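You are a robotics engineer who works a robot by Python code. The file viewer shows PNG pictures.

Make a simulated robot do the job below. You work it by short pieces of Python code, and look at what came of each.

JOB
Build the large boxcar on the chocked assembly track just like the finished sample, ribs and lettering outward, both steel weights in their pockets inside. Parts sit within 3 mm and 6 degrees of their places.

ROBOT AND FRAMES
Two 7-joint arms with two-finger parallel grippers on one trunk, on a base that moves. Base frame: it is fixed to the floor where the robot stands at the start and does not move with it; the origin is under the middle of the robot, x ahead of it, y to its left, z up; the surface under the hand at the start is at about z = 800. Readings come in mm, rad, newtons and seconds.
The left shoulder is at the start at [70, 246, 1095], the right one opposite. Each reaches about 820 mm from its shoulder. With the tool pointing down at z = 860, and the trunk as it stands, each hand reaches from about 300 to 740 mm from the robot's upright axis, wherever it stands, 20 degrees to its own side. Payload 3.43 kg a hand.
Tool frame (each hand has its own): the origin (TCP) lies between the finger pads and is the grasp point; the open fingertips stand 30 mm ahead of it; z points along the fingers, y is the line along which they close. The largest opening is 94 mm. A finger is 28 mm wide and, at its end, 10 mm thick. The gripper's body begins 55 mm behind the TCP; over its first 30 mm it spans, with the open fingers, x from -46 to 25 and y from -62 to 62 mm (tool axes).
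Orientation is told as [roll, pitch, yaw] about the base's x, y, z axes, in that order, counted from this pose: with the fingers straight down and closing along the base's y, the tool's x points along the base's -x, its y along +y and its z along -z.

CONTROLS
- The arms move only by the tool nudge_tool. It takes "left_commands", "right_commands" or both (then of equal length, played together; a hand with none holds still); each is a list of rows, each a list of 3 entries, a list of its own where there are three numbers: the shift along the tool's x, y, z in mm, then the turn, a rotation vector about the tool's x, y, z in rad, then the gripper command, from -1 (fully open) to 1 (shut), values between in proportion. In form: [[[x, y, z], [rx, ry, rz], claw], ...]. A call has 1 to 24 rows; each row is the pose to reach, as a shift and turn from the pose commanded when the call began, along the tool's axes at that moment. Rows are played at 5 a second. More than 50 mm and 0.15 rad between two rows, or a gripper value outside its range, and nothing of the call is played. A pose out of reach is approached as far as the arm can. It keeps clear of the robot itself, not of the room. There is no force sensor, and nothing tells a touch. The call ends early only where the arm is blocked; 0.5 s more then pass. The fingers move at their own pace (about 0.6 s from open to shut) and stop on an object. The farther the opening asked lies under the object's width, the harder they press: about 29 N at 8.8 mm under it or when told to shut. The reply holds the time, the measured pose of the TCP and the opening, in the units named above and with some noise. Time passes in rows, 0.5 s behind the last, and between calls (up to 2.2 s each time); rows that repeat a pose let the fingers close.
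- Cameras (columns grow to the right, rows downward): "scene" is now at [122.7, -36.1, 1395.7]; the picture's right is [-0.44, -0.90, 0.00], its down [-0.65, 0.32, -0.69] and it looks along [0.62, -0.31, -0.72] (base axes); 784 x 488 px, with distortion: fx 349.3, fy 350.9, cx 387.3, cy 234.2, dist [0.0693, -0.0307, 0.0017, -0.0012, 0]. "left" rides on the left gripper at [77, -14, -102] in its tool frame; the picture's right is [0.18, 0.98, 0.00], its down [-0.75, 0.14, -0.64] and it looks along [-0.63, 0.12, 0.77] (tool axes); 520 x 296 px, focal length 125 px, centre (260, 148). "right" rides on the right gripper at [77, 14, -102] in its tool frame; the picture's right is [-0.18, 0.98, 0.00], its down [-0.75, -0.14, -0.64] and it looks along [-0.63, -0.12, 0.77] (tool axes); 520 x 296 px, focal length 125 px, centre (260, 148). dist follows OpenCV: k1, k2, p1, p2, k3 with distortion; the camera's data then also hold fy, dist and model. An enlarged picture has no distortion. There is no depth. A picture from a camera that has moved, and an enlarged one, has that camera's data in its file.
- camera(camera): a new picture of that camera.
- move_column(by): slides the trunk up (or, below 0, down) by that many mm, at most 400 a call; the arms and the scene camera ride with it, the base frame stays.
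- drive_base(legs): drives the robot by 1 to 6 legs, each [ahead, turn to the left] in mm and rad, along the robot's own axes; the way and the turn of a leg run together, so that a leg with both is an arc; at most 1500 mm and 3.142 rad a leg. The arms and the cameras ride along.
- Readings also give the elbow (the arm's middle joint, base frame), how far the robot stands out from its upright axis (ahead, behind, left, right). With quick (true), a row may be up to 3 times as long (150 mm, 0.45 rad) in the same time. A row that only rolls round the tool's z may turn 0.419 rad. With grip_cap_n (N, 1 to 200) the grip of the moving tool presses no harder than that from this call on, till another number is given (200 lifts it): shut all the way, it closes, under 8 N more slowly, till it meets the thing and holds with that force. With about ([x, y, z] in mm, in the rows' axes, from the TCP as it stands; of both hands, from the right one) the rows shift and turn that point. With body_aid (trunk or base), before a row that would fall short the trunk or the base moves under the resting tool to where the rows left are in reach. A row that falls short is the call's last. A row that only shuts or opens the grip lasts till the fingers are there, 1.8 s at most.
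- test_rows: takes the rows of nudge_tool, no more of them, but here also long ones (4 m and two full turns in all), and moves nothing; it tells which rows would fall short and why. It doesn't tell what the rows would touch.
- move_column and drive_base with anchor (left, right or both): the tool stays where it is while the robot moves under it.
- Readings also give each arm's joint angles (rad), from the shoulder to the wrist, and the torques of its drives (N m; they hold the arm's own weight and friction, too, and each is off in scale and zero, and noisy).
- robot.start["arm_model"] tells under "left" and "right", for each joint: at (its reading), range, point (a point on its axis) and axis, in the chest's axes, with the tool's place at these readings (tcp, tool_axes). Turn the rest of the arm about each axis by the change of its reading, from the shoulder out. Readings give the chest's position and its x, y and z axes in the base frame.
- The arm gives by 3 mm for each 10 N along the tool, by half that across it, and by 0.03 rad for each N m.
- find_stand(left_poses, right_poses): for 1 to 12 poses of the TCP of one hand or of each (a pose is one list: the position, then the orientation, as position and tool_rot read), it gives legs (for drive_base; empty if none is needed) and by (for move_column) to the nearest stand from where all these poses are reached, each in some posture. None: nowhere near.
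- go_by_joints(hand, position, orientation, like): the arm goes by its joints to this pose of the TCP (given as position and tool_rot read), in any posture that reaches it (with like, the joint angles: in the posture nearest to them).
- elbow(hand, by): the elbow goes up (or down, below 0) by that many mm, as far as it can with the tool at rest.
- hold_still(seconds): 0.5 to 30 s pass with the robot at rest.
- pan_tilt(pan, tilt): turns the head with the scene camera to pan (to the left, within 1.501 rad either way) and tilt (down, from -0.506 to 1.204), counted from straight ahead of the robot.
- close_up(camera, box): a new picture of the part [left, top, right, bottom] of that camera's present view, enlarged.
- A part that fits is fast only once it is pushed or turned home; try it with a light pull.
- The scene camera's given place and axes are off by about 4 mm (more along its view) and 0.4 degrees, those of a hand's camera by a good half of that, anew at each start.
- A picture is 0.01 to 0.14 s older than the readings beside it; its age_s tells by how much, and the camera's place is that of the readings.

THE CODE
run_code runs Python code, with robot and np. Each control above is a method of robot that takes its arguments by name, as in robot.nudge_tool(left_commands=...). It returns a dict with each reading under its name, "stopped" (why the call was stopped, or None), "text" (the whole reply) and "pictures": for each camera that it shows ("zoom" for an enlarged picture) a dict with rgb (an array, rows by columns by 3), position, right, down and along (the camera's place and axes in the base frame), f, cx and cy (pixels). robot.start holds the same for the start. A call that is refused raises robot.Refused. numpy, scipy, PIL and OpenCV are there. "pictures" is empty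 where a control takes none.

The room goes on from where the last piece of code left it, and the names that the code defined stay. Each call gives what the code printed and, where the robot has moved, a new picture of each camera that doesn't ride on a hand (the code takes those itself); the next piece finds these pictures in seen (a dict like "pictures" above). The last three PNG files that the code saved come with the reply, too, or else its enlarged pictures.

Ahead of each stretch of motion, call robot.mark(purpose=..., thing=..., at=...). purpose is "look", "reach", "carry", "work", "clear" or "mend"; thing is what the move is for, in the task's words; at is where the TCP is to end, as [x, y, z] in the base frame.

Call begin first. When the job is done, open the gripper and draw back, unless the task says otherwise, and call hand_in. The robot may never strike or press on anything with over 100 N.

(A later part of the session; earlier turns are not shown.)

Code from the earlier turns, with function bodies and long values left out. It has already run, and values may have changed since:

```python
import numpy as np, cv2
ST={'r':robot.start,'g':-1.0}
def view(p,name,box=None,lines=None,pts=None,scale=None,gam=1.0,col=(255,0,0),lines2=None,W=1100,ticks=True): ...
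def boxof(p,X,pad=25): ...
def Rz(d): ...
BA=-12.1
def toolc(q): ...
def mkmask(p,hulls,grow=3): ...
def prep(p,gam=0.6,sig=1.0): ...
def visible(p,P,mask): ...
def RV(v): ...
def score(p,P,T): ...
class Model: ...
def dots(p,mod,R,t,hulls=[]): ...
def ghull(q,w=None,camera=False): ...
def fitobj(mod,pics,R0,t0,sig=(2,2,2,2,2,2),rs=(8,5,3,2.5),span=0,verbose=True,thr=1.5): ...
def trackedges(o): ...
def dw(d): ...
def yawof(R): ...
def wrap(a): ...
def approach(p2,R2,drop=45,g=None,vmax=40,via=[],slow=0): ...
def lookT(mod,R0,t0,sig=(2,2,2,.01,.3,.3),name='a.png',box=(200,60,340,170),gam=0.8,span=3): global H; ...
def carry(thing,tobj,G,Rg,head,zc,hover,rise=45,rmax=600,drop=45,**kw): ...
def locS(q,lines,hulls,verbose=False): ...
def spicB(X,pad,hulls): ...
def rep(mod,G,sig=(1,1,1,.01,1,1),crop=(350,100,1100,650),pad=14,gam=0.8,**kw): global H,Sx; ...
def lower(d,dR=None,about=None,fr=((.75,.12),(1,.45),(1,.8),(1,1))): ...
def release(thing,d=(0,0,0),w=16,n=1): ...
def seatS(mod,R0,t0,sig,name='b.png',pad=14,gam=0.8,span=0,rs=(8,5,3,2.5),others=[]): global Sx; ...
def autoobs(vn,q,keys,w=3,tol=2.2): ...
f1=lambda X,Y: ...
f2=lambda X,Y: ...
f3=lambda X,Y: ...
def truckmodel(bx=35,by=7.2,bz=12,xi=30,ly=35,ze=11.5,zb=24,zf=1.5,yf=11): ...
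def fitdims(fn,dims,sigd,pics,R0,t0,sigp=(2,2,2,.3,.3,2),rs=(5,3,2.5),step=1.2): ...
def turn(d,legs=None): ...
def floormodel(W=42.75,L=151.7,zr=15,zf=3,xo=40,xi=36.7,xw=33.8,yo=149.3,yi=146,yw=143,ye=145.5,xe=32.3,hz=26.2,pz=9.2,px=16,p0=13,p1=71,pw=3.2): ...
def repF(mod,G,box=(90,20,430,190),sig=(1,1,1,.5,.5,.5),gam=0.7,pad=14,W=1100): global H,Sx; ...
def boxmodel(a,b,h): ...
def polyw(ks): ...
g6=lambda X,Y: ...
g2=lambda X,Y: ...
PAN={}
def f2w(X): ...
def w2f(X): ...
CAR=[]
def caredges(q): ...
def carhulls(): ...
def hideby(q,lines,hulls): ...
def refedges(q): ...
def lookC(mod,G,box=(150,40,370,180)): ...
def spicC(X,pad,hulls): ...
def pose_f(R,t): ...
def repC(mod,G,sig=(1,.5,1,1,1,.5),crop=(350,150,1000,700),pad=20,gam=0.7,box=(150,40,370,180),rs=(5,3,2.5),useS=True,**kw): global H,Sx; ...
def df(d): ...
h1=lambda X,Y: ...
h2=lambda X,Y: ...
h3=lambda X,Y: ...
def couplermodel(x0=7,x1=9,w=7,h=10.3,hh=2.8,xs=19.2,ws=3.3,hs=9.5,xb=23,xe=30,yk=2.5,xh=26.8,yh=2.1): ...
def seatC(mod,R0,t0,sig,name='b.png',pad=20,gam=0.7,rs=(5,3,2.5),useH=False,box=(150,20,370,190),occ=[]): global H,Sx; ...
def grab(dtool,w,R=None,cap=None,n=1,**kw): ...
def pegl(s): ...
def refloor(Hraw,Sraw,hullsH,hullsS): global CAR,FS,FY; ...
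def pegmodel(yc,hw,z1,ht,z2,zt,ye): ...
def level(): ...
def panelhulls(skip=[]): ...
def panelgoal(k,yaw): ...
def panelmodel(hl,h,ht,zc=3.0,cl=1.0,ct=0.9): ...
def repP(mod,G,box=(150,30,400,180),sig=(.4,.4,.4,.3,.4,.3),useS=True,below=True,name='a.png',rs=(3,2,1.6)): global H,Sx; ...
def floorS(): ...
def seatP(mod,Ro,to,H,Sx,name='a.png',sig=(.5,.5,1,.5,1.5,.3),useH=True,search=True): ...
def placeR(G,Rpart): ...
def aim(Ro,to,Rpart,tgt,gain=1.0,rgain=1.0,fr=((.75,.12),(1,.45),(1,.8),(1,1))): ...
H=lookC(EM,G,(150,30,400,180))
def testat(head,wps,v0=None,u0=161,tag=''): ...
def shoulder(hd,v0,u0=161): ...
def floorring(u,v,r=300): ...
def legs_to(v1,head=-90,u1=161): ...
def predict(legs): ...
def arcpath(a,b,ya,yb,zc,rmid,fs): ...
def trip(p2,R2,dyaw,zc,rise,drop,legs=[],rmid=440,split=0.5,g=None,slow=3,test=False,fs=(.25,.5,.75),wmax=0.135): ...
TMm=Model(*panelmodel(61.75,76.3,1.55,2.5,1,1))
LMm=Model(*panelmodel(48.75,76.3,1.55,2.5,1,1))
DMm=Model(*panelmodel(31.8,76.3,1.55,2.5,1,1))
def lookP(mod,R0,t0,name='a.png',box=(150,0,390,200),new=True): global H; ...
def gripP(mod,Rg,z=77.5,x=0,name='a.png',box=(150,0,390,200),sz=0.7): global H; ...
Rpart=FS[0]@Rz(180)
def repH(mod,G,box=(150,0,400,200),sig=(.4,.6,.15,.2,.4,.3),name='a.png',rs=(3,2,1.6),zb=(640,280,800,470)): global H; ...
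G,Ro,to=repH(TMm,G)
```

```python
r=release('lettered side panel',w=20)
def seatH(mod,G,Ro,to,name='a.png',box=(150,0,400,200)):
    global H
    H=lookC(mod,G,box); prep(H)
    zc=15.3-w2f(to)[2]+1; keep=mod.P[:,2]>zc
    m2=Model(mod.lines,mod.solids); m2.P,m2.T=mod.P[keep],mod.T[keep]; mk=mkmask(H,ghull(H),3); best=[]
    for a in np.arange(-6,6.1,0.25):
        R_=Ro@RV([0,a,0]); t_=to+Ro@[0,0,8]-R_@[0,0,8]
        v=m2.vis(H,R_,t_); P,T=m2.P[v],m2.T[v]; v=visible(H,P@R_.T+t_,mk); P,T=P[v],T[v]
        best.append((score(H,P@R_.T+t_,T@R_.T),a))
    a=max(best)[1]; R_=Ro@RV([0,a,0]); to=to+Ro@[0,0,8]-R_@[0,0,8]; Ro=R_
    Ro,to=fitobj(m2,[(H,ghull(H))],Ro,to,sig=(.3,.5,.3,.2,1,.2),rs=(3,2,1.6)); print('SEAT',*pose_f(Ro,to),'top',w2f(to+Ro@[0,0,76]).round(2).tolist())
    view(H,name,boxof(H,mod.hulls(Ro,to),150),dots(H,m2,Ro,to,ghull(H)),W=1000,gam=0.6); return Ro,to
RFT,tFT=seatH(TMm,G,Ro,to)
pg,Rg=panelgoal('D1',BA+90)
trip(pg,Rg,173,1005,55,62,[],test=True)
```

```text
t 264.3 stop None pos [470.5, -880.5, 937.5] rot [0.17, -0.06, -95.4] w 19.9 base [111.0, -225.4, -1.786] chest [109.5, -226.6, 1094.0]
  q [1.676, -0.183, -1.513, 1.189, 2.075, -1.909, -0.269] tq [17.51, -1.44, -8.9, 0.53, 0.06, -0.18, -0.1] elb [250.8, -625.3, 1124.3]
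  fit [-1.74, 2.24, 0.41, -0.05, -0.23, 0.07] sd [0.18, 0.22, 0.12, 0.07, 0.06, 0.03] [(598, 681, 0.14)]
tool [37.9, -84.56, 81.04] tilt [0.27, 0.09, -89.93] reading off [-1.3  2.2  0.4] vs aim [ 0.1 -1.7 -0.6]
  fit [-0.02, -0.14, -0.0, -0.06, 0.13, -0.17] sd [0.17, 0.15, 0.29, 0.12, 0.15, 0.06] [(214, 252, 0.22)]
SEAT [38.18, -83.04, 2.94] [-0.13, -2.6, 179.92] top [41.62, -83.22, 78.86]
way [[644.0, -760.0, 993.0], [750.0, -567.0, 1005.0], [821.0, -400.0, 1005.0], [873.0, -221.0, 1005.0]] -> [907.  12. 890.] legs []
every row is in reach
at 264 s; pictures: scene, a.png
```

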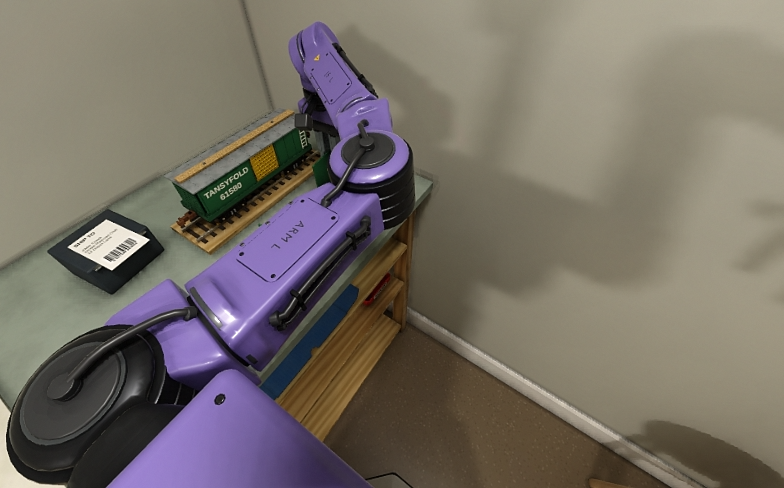

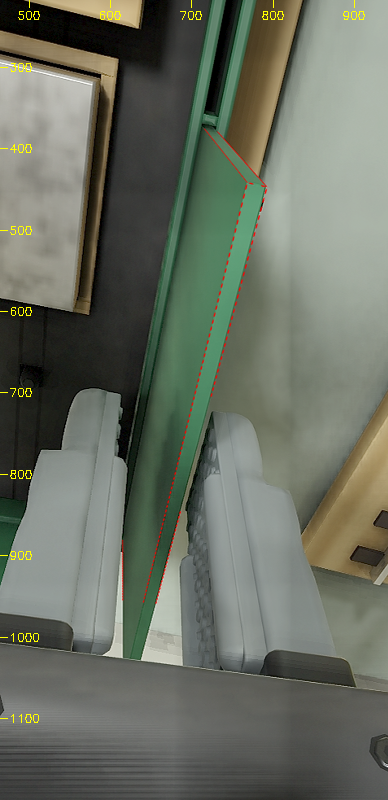

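```python
CAR.append((TMm,RFT,tFT))
robot.mark(purpose='reach',thing='door panel',at=pg.tolist())
r=trip(pg,Rg,173,1005,55,62,[])
Rl,tl,gl=lookP(DMm,*PAN['D1'][:2])
```

```text
rows 30
t 267.9 stop None pos [737.9, -533.0, 1003.5] rot [0.0, 0.17, -0.46] w 19.9 base [111.0, -225.4, -1.786] chest [109.6, -226.5, 1093.6]
  q [1.883, 0.367, -1.747, 1.717, 1.904, -1.939, 0.29] tq [7.19, -5.22, -9.61, -0.99, -0.07, -0.27, -0.12] elb [415.1, -611.5, 1178.3]
t 271.1 stop None pos [891.6, -180.5, 889.6] rot [0.17, -0.17, 77.86] w 19.9 base [111.1, -225.4, -1.786] chest [109.3, -226.7, 1091.8]
  q [2.381, 1.538, -2.292, 0.976, 2.073, -1.827, 1.196] tq [-7.2, -14.32, -7.8, 0.75, -0.05, -0.13, -0.12] elb [623.4, -383.5, 1097.7]
search [ 1.5 -1.   0.   0. ]
  fit [-0.12, 1.29, -0.42, -0.07, -0.24, -0.17] sd [0.09, 0.35, 0.68, 0.19, 0.07, 0.09] [(226, 291, 0.37)]
foot in tool [-3.84, 0.97, 77.12] top [-3.84, 4.55, 1.21] yaw off -0.12 tool vs aim [ 2.1 -4.  -1.2]
at 271 s; pictures: scene, a.png
```

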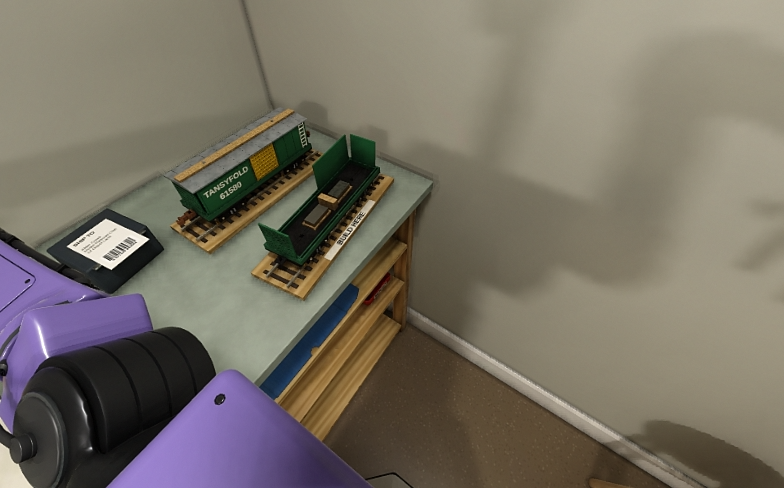

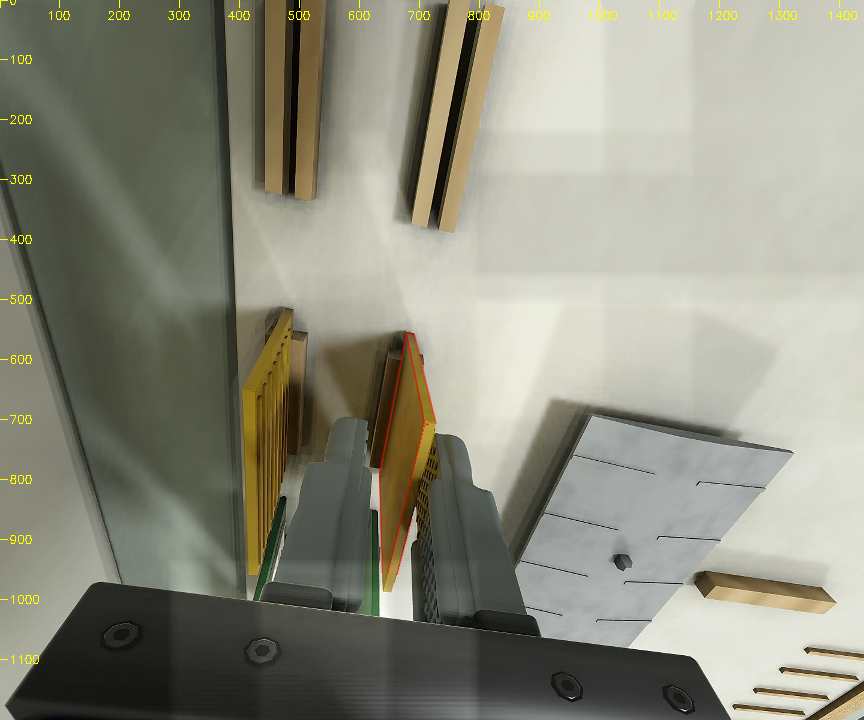

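```python
r=grab((gl[0]*0.8,gl[1],0),14,R=Rg)
G=gripP(DMm,Rg,78.2,0,sz=0.3)
G=(Rg.T@Rz(BA),np.array([G[1][0],0.1,G[1][2]]))
Rg2=placeR(G,Rpart); pg2=f2w([38.4,13.6,21.5])-Rg2@G[1]
trip(pg2,Rg2,-173,1055,55,85,[],test=True)
```

```text
t 271.8 stop None pos [890.7, -179.3, 889.6] rot [0.06, -0.06, 77.86] w 1.9 base [111.1, -225.4, -1.786] chest [109.2, -226.7, 1091.6]
  q [2.374, 1.55, -2.302, 0.969, 2.098, -1.841, 1.199] tq [-7.97, -13.49, -7.75, 1.16, -0.16, -0.15, -0.12] elb [625.8, -381.3, 1095.3]
  fit [0.2, 2.6, 0.01, -0.04, -0.4, -0.15] sd [0.14, 0.4, 0.3, 0.24, 0.12, 0.33] [(101, 157, 0.33)]
  in hand [-2.6, -0.2, 78.19] [-0.04, -0.4, -0.15]
way [[906.0, 15.0, 945.0], [884.0, -208.0, 1055.0], [825.0, -383.0, 1055.0], [739.0, -527.0, 1055.0]] -> [ 633. -662.  956.] legs []
every row is in reach
at 272 s; pictures: scene, a.png
```

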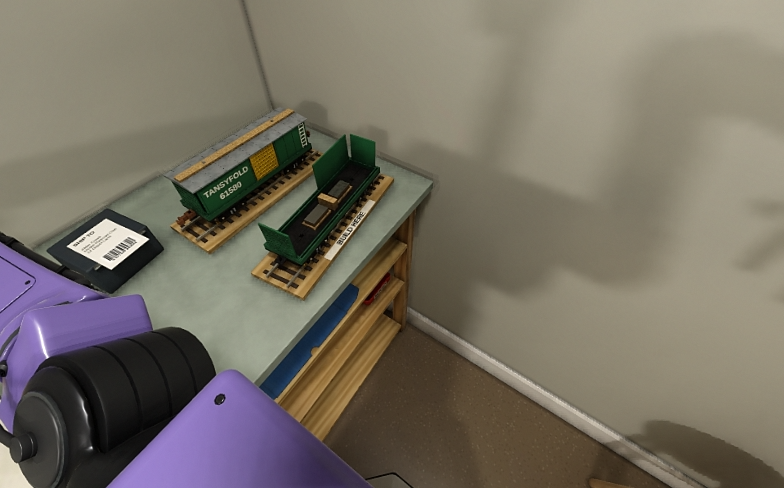

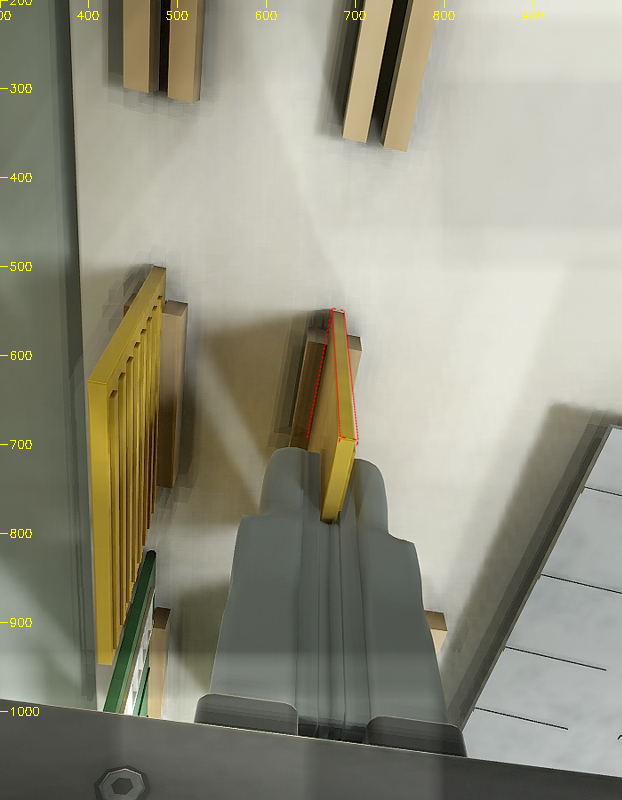

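```python
pg2=f2w([38.4,16.6,21.5])-Rg2@G[1]
robot.mark(purpose='carry',thing='door panel',at=pg2.tolist())
r=trip(pg2,Rg2,-173,1055,55,85,[])
G,Ro,to=repH(DMm,G,sig=(.4,1,.15,.2,.4,.3))
```

```text
rows 31
t 275.4 stop None pos [714.5, -563.3, 1052.3] rot [0.0, 0.0, -13.75] w 1.9 base [111.1, -225.4, -1.786] chest [110.3, -225.9, 1093.8]
  q [1.848, 0.29, -1.868, 1.686, 2.037, -2.171, 0.258] tq [9.16, -3.96, -9.23, -1.02, 0.02, -0.27, -0.05] elb [392.7, -622.2, 1176.7]
t 279.0 stop None pos [479.7, -777.7, 954.7] rot [0.17, -0.06, -95.34] w 1.9 base [111.1, -225.4, -1.786] chest [110.5, -227.3, 1091.0]
  q [1.538, -0.384, -1.756, 1.703, 2.332, -2.164, -0.442] tq [14.95, -1.22, -9.71, 1.53, 0.0, -0.19, -0.08] elb [200.1, -603.3, 1087.2]
  fit [-0.86, 0.48, 0.48, -0.14, -0.18, 0.13] sd [0.17, 0.28, 0.1, 0.08, 0.05, 0.02] [(804, 831, 0.09)]
tool [37.75, 18.37, 98.49] tilt [0.42, 0.1, -89.82] reading off [-0.5  0.2  0.5] vs aim [-0.6 -0.8 -1.2]
  fit [-0.0, 0.54, 0.0, -0.03, 0.01, -0.01] sd [0.09, 0.21, 0.15, 0.16, 0.08, 0.2] [(150, 155, 0.1)]
PART [38.43, 15.36, 20.3] [-0.13, 0.43, -179.83] in hand [-3.14, 0.1, 78.19] ends [[38.33, 47.16, 20.37], [38.53, -16.44, 20.23]]
at 279 s; pictures: scene, a.png
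```

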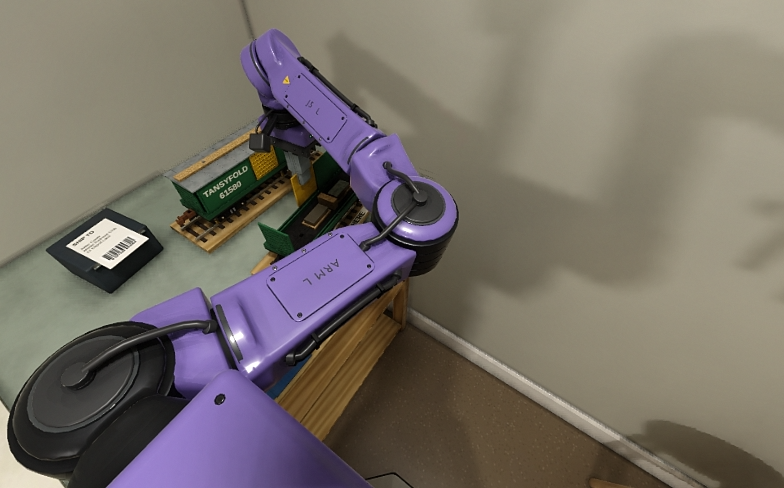

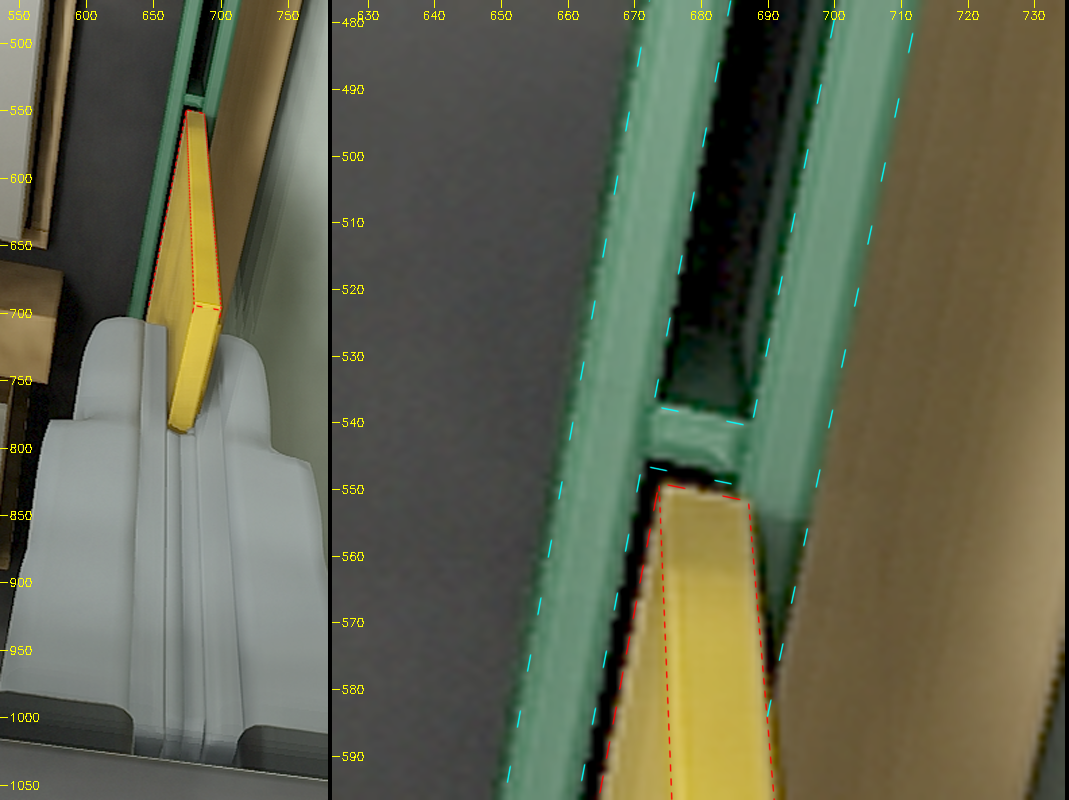

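```python
r=aim(Ro,to,Rpart,[38.3,13.5,16],0.9,0.6)
G,Ro,to=repH(DMm,G)
```

```text
t 279.9 stop None pos [479.7, -780.1, 950.0] rot [-0.17, -0.17, -95.8] w 1.9 base [111.1, -225.4, -1.786] chest [110.4, -227.3, 1091.0]
  q [1.538, -0.379, -1.745, 1.695, 2.337, -2.155, -0.452] tq [14.92, -0.26, -9.65, 1.06, 0.0, -0.12, -0.07] elb [200.6, -602.2, 1084.4]
  fit [-1.94, 1.49, -0.55, -0.12, -0.16, 0.02] sd [0.17, 0.28, 0.1, 0.08, 0.05, 0.02] [(740, 768, 0.09)]
tool [38.09, 16.03, 94.78] tilt [-0.01, -0.13, -90.31] reading off [-1.7  1.3 -0.5] vs aim [-0.5 -1.6 -0.6]
  fit [-0.05, 0.08, -0.0, -0.01, 0.02, 0.02] sd [0.09, 0.25, 0.15, 0.18, 0.08, 0.2] [(149, 155, 0.1)]
PART [38.21, 12.63, 16.6] [0.1, 0.02, 179.71] in hand [-3.22, 0.15, 78.19] ends [[38.37, 44.43, 16.55], [38.05, -19.17, 16.65]]
at 280 s; pictures: scene, a.png
```

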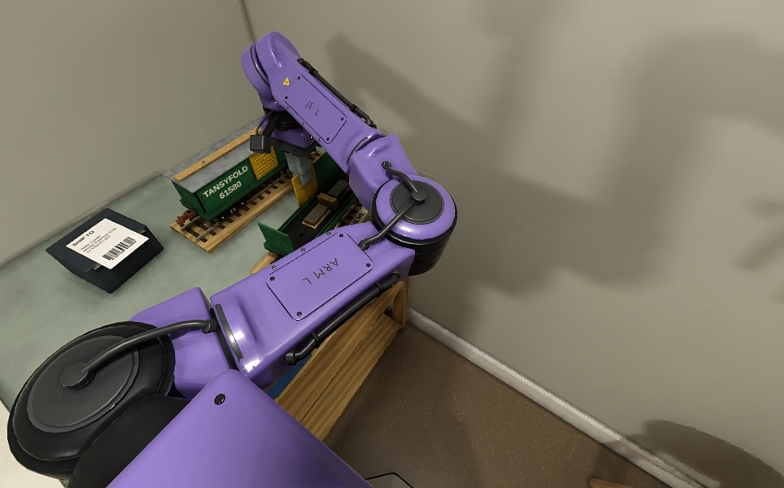

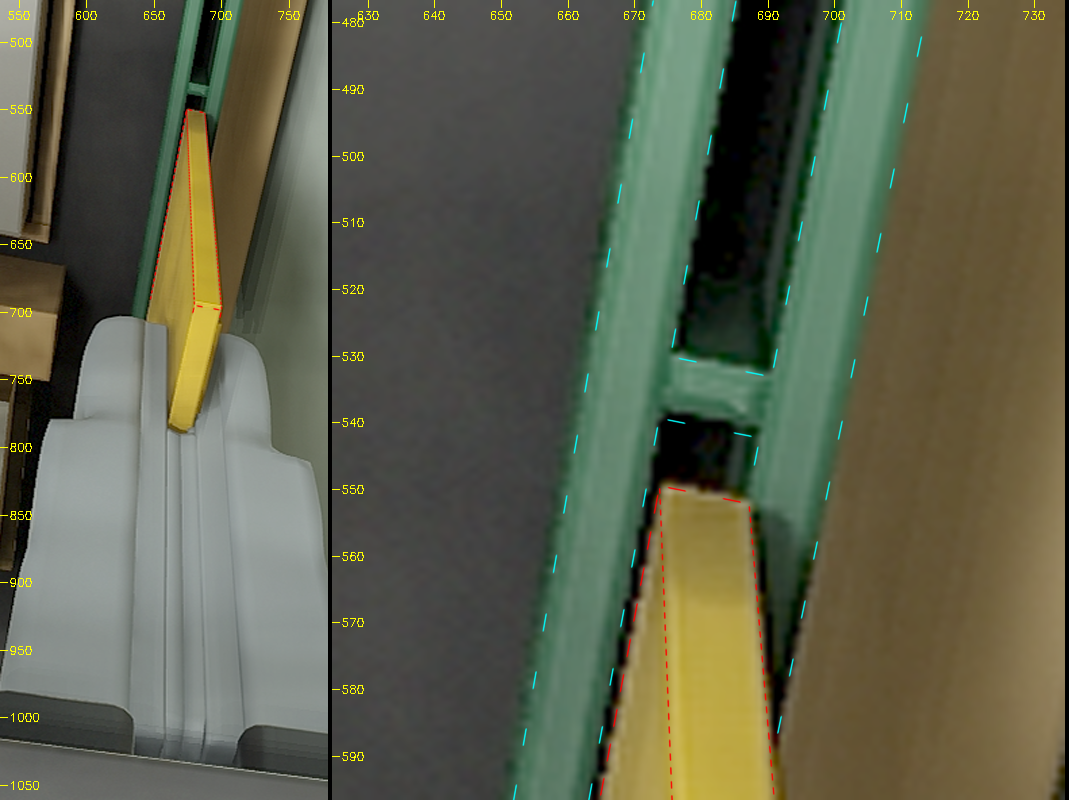

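```python
r=aim(Ro,to,Rpart,[38.35,13.45,11.5],0.9,0.0,fr=((1,.12),(1,.45),(1,.8),(1,1)))
G,Ro,to=repH(DMm,G)
```

```text
t 280.9 stop None pos [479.9, -779.5, 945.7] rot [-0.17, -0.17, -95.8] w 1.9 base [111.1, -225.4, -1.786] chest [110.5, -227.3, 1091.0]
  q [1.531, -0.379, -1.74, 1.698, 2.339, -2.149, -0.459] tq [14.63, -0.73, -9.37, 1.1, 0.01, -0.1, -0.11] elb [198.4, -601.4, 1082.8]
  fit [-0.17, 1.16, 0.59, -0.14, -0.3, -0.0] sd [0.17, 0.27, 0.1, 0.08, 0.05, 0.02] [(769, 797, 0.1)]
tool [38.66, 16.75, 90.71] tilt [-0.05, -0.09, -90.3] reading off [0.3 0.9 0.6] vs aim [-0.  -1.6  0.4]
  fit [0.03, -0.01, -0.0, 0.01, -0.03, 0.0] sd [0.18, 0.34, 0.15, 0.18, 0.09, 0.28] [(118, 124, 0.11)]
PART [38.69, 13.41, 12.52] [0.06, -0.05, 179.72] in hand [-3.21, 0.12, 78.2] ends [[38.85, 45.21, 12.49], [38.54, -18.39, 12.56]]
at 281 s; pictures: scene, a.png
```

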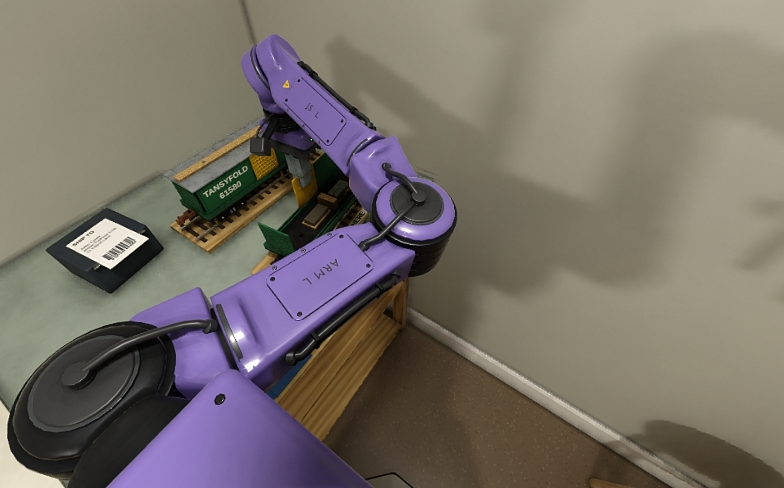

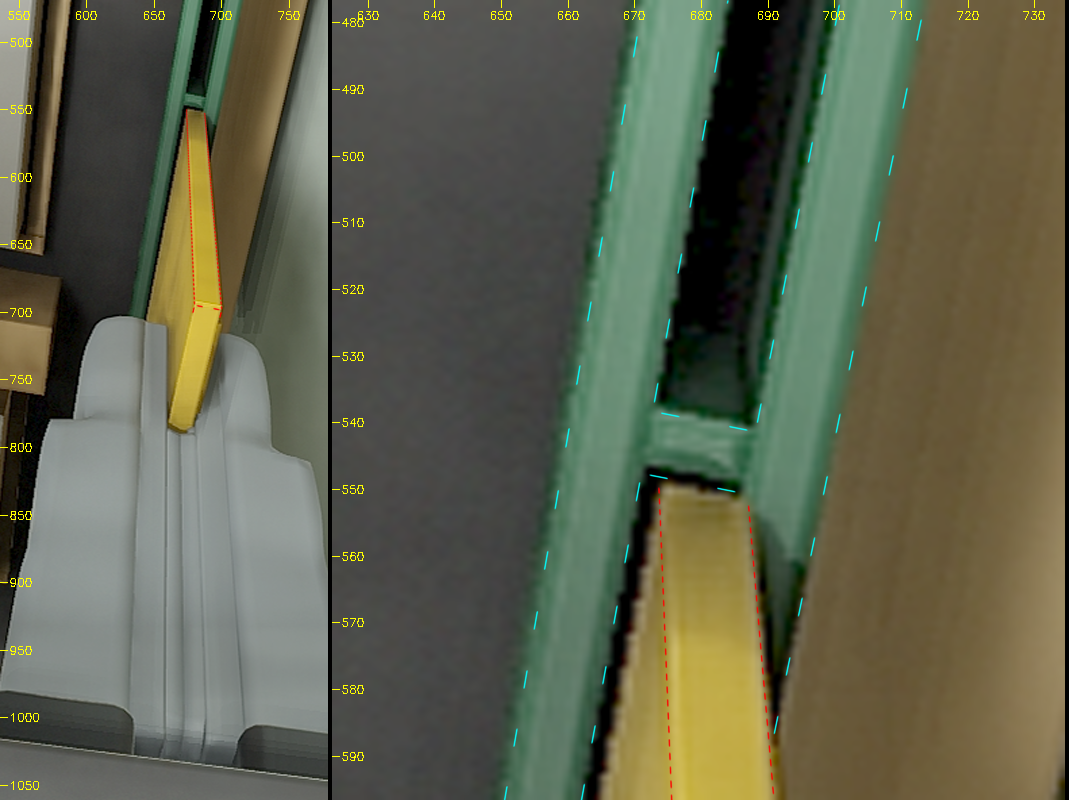

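```python
robot.mark(purpose='work',thing='door panel',at=(ST['cp']+[0,0,-9.5]).tolist())
r=lower(df([-0.3,0.0,-9.6]),fr=((1,.25),(1,.6),(1,.9),(1,1)))
G,Ro,to=repH(DMm,G)
```

```text
t 281.9 stop None pos [479.5, -779.8, 937.4] rot [-0.06, -0.17, -95.8] w 1.9 base [111.1, -225.4, -1.786] chest [110.3, -227.1, 1091.1]
  q [1.515, -0.382, -1.731, 1.7, 2.34, -2.126, -0.469] tq [13.74, -0.56, -8.63, 1.18, 0.03, -0.15, -0.13] elb [200.0, -601.8, 1080.4]
  fit [-1.13, 1.45, 0.8, -0.11, -0.27, -0.02] sd [0.16, 0.25, 0.09, 0.07, 0.05, 0.03] [(689, 718, 0.1)]
tool [38.33, 16.32, 81.58] tilt [0.05, -0.09, -90.3] reading off [-0.7  1.2  0.8] vs aim [-0.  -2.   0.9]
  fit [-0.02, 0.04, -0.0, -0.0, 0.02, -0.01] sd [0.19, 0.38, 0.15, 0.18, 0.1, 0.28] [(107, 108, 0.1)]
PART [38.53, 12.95, 3.38] [0.06, 0.08, 179.71] in hand [-3.25, 0.14, 78.2] ends [[38.69, 44.75, 3.35], [38.37, -18.85, 3.42]]
at 282 s; pictures: scene, a.png
```

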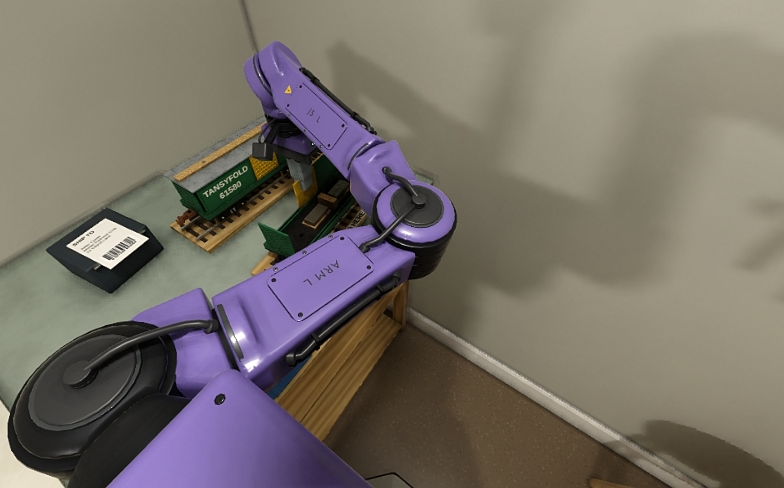

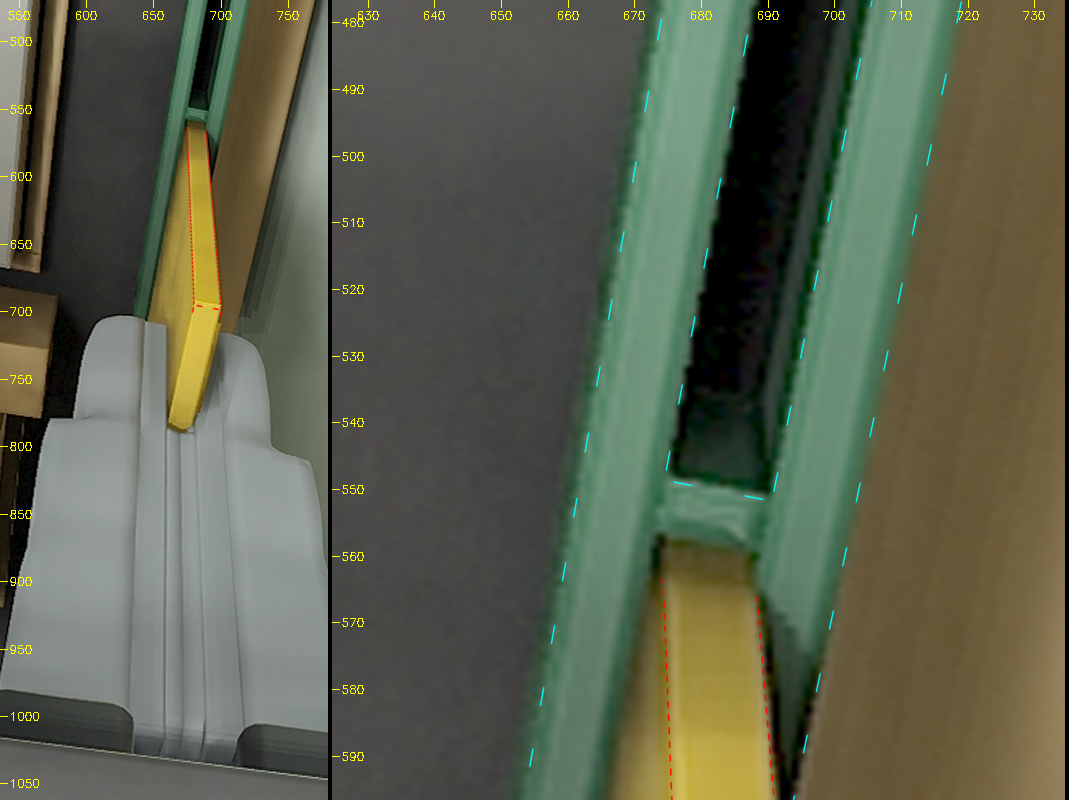

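```python
r=release('door panel',w=20)
RFD,tFD=seatH(DMm,G,Ro,to)
pg,Rg=panelgoal('L1',BA+90); lg=legs_to(-85)
trip(pg,Rg,173,1005,55,62,lg,test=True)
```

```text
t 282.6 stop None pos [479.9, -780.0, 937.6] rot [-0.06, -0.17, -95.8] w 19.8 base [111.1, -225.4, -1.786] chest [110.4, -227.2, 1091.0]
  q [1.513, -0.382, -1.73, 1.702, 2.34, -2.122, -0.471] tq [14.95, -1.15, -9.64, 1.74, 0.02, -0.2, -0.06] elb [200.0, -601.8, 1080.4]
  fit [-0.4, 1.84, -0.69, -0.1, -0.35, 0.05] sd [0.16, 0.2, 0.07, 0.06, 0.05, 0.02] [(737, 767, 0.11)]
tool [38.32, 16.31, 80.0] tilt [0.08, -0.08, -90.3] reading off [ 0.2  1.7 -0.7] vs aim [-0.1 -2.1 -0.7]
  fit [0.11, -0.18, -0.15, 0.07, -0.03, 0.02] sd [0.08, 0.29, 0.28, 0.17, 0.07, 0.06] [(231, 239, 0.21)]
SEAT [38.59, 13.13, 3.24] [0.13, 1.29, 179.73] top [36.88, 13.31, 79.22]
way [[633.0, -660.0, 992.0], [740.0, -529.0, 1005.0], [825.0, -388.0, 1005.0], [825.0, -274.0, 1005.0], [884.0, -103.0, 1005.0]] -> [907. 115. 890.] legs [[-114.01, -0.0]]
every row is in reach
at 283 s; pictures: scene, a.png
```

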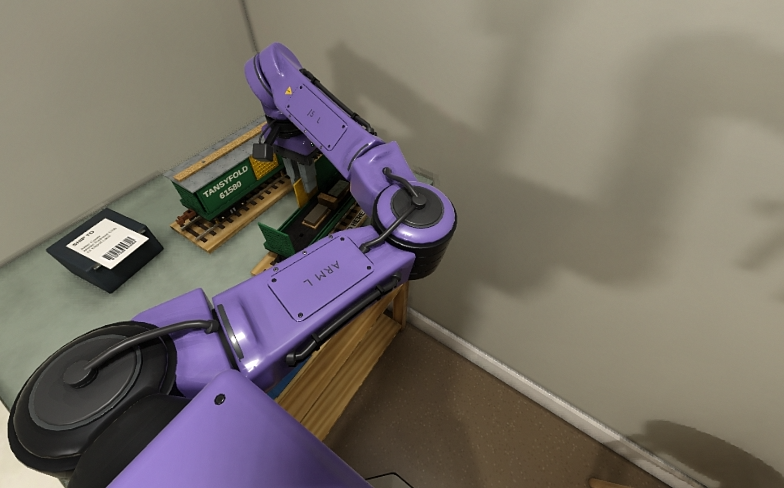

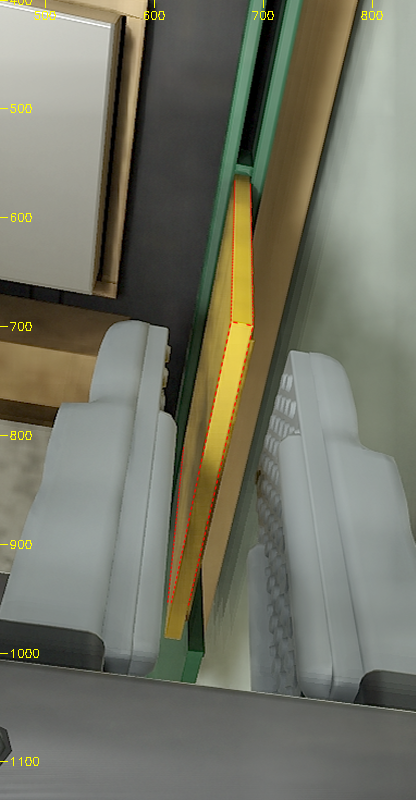

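```python
CAR.append((DMm,RFD,tFD))
robot.mark(purpose='reach',thing='ladder panel',at=pg.tolist())
r=trip(pg,Rg,173,1005,55,62,lg)
Rl,tl,gl=lookP(LMm,*PAN['L1'][:2])
```

```text
t 286.1 stop None pos [726.9, -552.2, 1003.4] rot [-0.11, 0.11, -8.82] w 19.8 base [111.1, -225.4, -1.786] chest [110.5, -226.1, 1093.6]
  q [1.738, 0.34, -1.787, 1.723, 2.114, -2.11, 0.258] tq [8.51, -2.85, -9.34, -0.31, 0.07, -0.14, -0.11] elb [402.2, -624.1, 1141.5]
t 287.7 stop None pos [751.5, -439.9, 1005.0] rot [-0.11, 0.0, -8.82] w 19.8 base [136.0, -112.0, -1.778] chest [134.2, -114.0, 1093.8]
  q [1.737, 0.339, -1.789, 1.723, 2.112, -2.11, 0.258] tq [8.48, -2.72, -9.44, -0.09, 0.09, -0.22, -0.11] elb [424.9, -514.1, 1142.6]
  bench u,v [155.1 -83.3] heading -89.81
  reading - aim [ 1.1 -1.8  0. ]
rows 17
t 291.2 stop None pos [909.7, -77.4, 889.9] rot [0.06, 0.06, 77.81] w 19.8 base [135.9, -112.1, -1.778] chest [133.5, -115.5, 1092.7]
  q [2.14, 1.496, -2.028, 1.031, 2.044, -1.81, 1.171] tq [-6.67, -11.11, -8.03, 0.56, -0.04, -0.13, -0.12] elb [647.1, -286.5, 1103.6]
search [1.5 1.  0.  0. ]
  fit [-0.22, 0.68, -3.18, 0.25, -0.13, -0.1] sd [0.09, 0.25, 0.82, 0.14, 0.09, 0.07] [(248, 353, 0.45)]
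foot in tool [-2.08, -1.65, 80.53] top [-1.72, 1.14, 4.58] yaw off 0.04 tool vs aim [ 0.1 -0.4 -0.6]
at 291 s; pictures: scene, a.png
```

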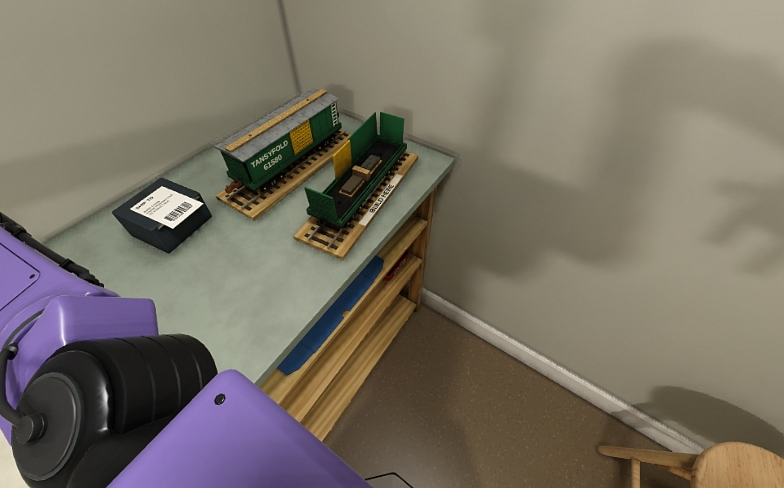

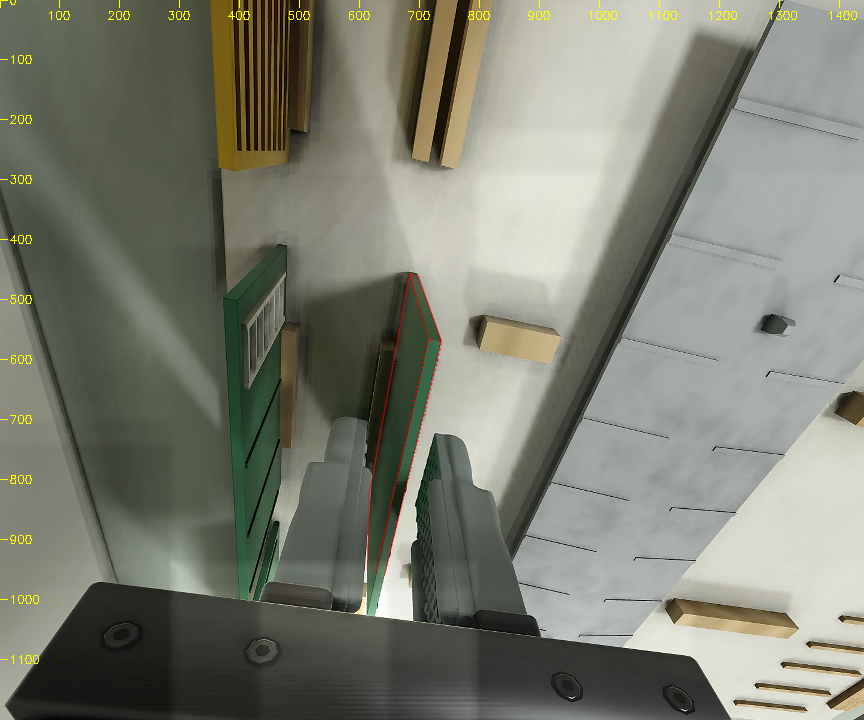

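```python
r=grab((gl[0]*0.5,-1.2,0),14,R=Rg)
G=gripP(LMm,Rg,78.4,-1,sz=0.2)
G=(Rg.T@Rz(BA),np.array([G[1][0],0.1,G[1][2]]))
Rg2=placeR(G,Rpart); pg2=f2w([38.4,99.5,21.5])-Rg2@G[1]
trip(pg2,Rg2,-173,1055,70,85,[],test=True)
```

```text
t 292.3 stop None pos [911.1, -77.8, 889.8] rot [-0.17, 0.0, 77.86] w 2.0 base [135.9, -112.1, -1.778] chest [133.7, -115.8, 1092.7]
  q [2.138, 1.497, -2.03, 1.031, 2.049, -1.806, 1.169] tq [-6.98, -9.22, -8.15, 1.6, -0.65, -0.62, -0.16] elb [646.4, -283.8, 1100.5]
  fit [-0.99, 1.04, -0.01, 0.25, 0.16, 0.61] sd [0.13, 0.27, 0.2, 0.19, 0.08, 0.21] [(159, 202, 0.38)]
  in hand [-2.04, 0.99, 78.41] [0.25, 0.16, 0.61]
way [[908.0, 116.0, 960.0], [882.0, -108.0, 1055.0], [822.0, -284.0, 1055.0], [735.0, -432.0, 1055.0]] -> [ 623. -577.  956.] legs []
every row is in reach
at 292 s; pictures: scene, a.png
```

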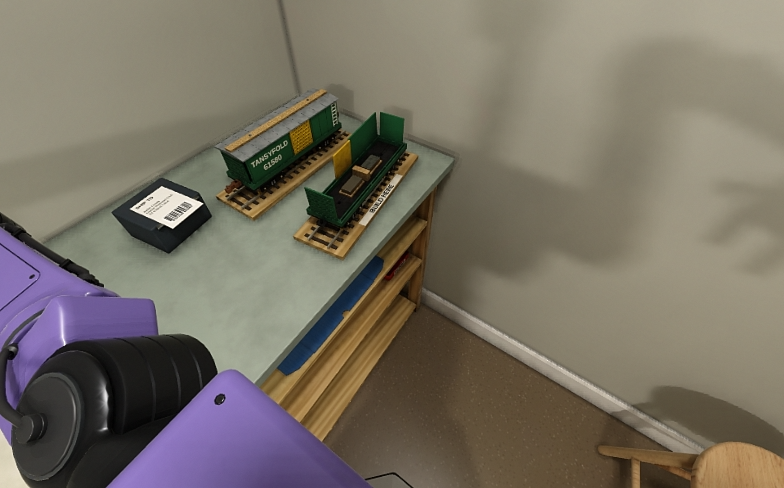

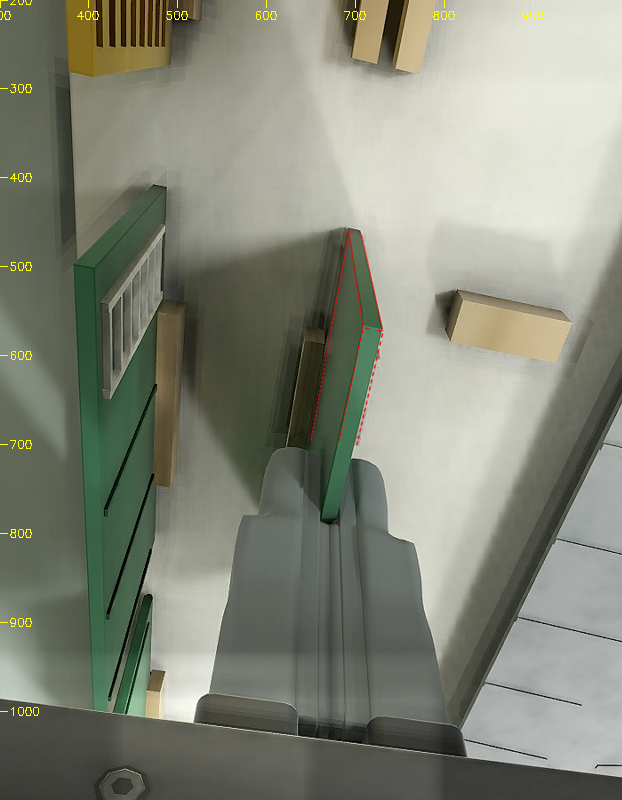

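```python
robot.mark(purpose='carry',thing='ladder panel',at=pg2.tolist())
r=trip(pg2,Rg2,-173,1055,70,85,[])
G,Ro,to=repH(LMm,G,sig=(.4,1,.15,.3,.4,.3))
```

```text
rows 31
t 295.9 stop None pos [733.0, -461.0, 1054.6] rot [-0.11, 0.11, -12.89] w 2.0 base [135.9, -112.1, -1.778] chest [133.5, -115.4, 1092.5]
  q [1.752, 0.298, -1.918, 1.679, 2.224, -2.332, 0.38] tq [9.63, -2.71, -9.12, -0.45, 0.08, -0.23, -0.1] elb [416.3, -517.7, 1149.4]
t 299.3 stop None pos [488.1, -694.8, 954.0] rot [0.06, 0.06, -95.4] w 2.0 base [135.9, -112.1, -1.778] chest [133.4, -115.8, 1092.2]
  q [1.475, -0.363, -1.826, 1.595, 2.463, -2.248, -0.29] tq [15.75, -1.17, -9.6, 2.2, -0.02, -0.17, -0.11] elb [230.4, -493.4, 1075.8]
  fit [-0.5, 1.16, 0.11, 0.03, -0.12, 0.02] sd [0.26, 0.25, 0.14, 0.06, 0.07, 0.03] [(604, 635, 0.13)]
tool [38.31, 101.52, 98.08] tilt [0.07, 0.32, -89.93] reading off [-0.3  1.2  0.1] vs aim [ 0.  -0.  -1.8]
  fit [-0.01, -0.7, -0.02, -0.03, 0.05, -0.16] sd [0.08, 0.21, 0.15, 0.17, 0.06, 0.15] [(191, 200, 0.22)]
PART [38.52, 100.62, 19.65] [-0.35, 0.11, 179.91] in hand [-1.33, 0.11, 78.42] ends [[38.59, 149.37, 19.95], [38.44, 51.87, 19.35]]
at 299 s; pictures: scene, a.png
```

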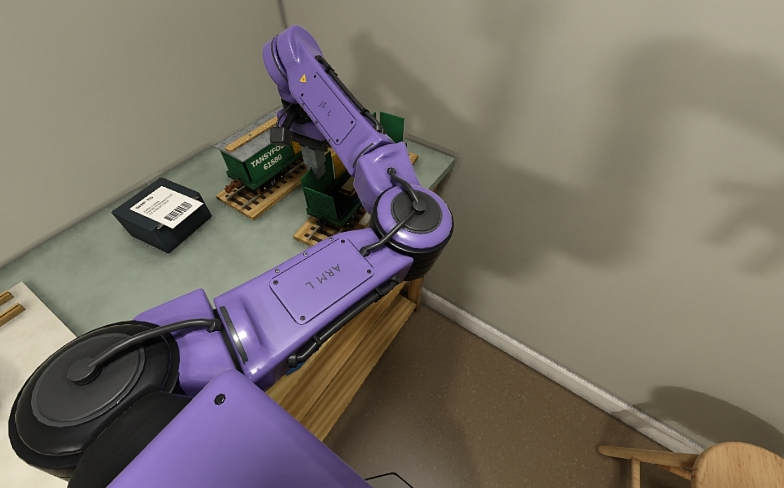

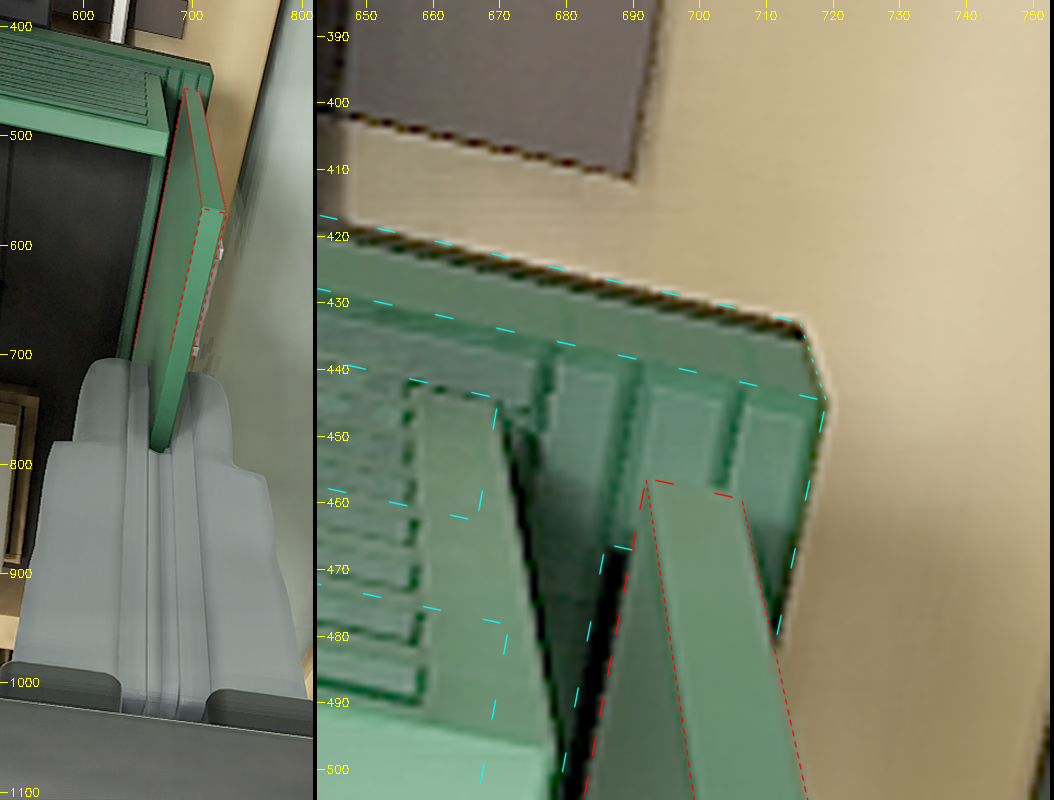

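```python
r=aim(Ro,to,Rpart,[38.35,96.9,16.3],0.8,0.6)
G,Ro,to=repH(LMm,G)
```

```text
t 300.6 stop None pos [487.5, -695.8, 949.7] rot [0.06, 0.06, -95.4] w 2.0 base [135.9, -112.1, -1.778] chest [133.3, -115.6, 1092.2]
  q [1.473, -0.361, -1.82, 1.583, 2.459, -2.238, -0.286] tq [16.23, -0.54, -9.62, 2.03, 0.01, -0.21, -0.09] elb [226.1, -493.9, 1073.8]
  fit [-0.94, -0.62, -0.0, -0.01, -0.09, -0.06] sd [0.26, 0.19, 0.13, 0.05, 0.07, 0.03] [(627, 667, 0.14)]
tool [37.25, 98.28, 94.98] tilt [0.11, 0.34, -89.94] reading off [-0.8 -0.6 -0. ] vs aim [-1.  -0.6 -1.6]
  fit [-0.13, 0.22, -0.01, 0.08, 0.1, -0.02] sd [0.09, 0.22, 0.15, 0.15, 0.06, 0.16] [(175, 202, 0.27)]
PART [37.64, 97.19, 16.53] [-0.3, 0.25, 179.88] in hand [-1.55, 0.25, 78.44] ends [[37.74, 145.94, 16.78], [37.54, 48.44, 16.28]]
at 301 s; pictures: scene, a.png
```

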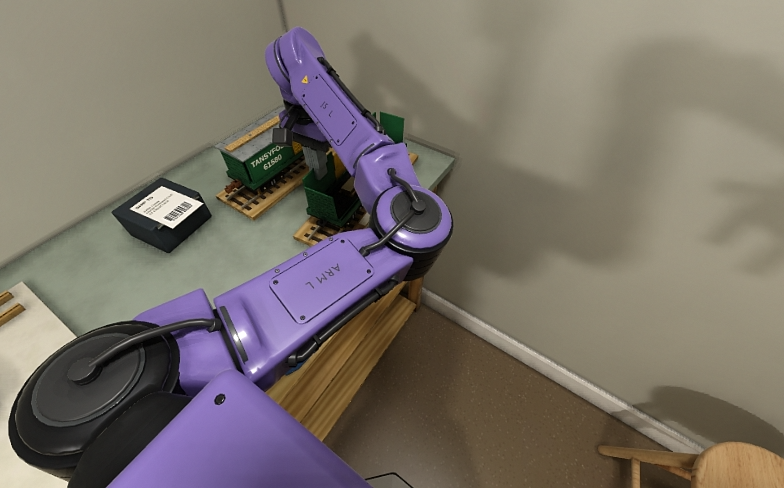

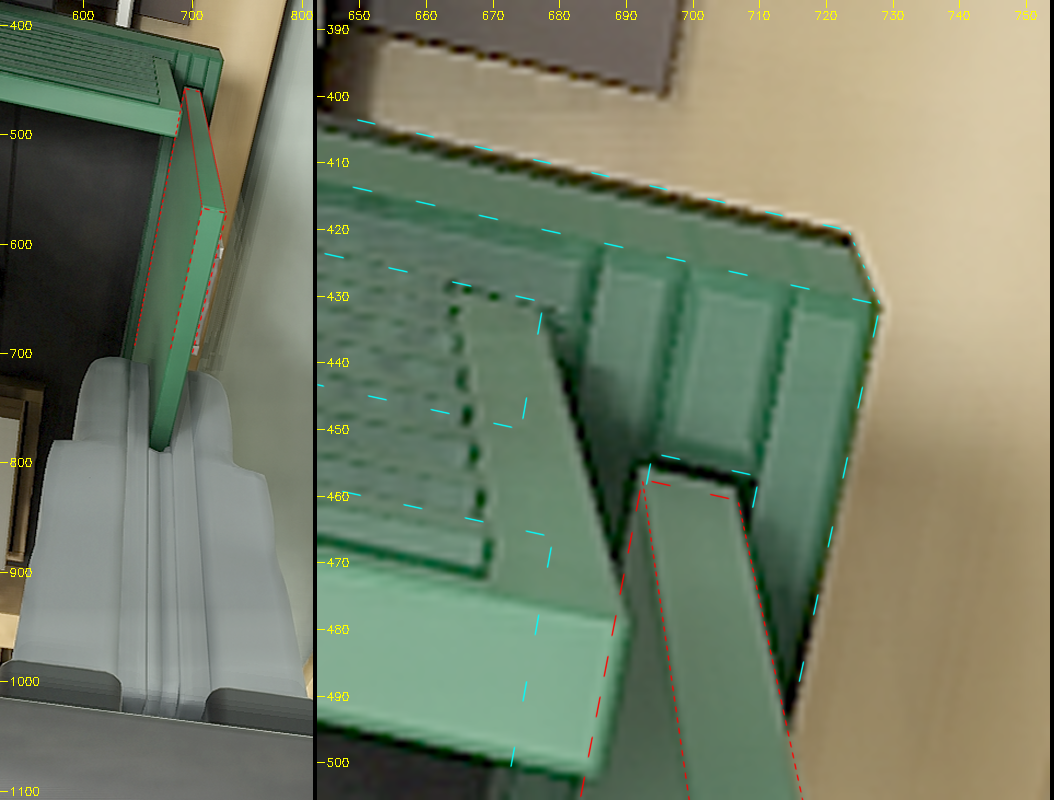

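```python
r=aim(Ro,to,Rpart,[38.4,96.55,11.6],0.9,0.0,fr=((1,.12),(1,.45),(1,.8),(1,1)))
G=(G[0],np.array([-1.33,0.11,78.42]))
G,Ro,to=repH(LMm,G,sig=(.1,.2,.1,.1,.1,.1))
```

```text
t 301.7 stop None pos [487.6, -700.5, 947.2] rot [0.06, 0.06, -95.4] w 2.0 base [135.9, -112.1, -1.778] chest [133.2, -115.6, 1092.2]
  q [1.468, -0.356, -1.817, 1.576, 2.459, -2.227, -0.291] tq [16.43, -0.67, -9.39, 2.44, -0.05, -0.19, -0.12] elb [229.4, -495.2, 1071.9]
  fit [-0.75, 0.32, -0.93, -0.04, -0.17, 0.01] sd [0.25, 0.18, 0.13, 0.04, 0.07, 0.03] [(639, 681, 0.14)]
tool [38.84, 97.09, 91.07] tilt [0.09, 0.36, -89.93] reading off [-0.4  0.2 -0.9] vs aim [-0.1 -1.2 -0.6]
  fit [-0.02, 0.1, 0.0, -0.01, -0.05, -0.02] sd [0.08, 0.13, 0.1, 0.08, 0.05, 0.08] [(138, 156, 0.26)]
PART [39.09, 96.15, 12.65] [-0.32, 0.18, 179.87] in hand [-1.43, 0.13, 78.42] ends [[39.19, 144.9, 12.92], [38.98, 47.4, 12.37]]
at 302 s; pictures: scene, a.png
```

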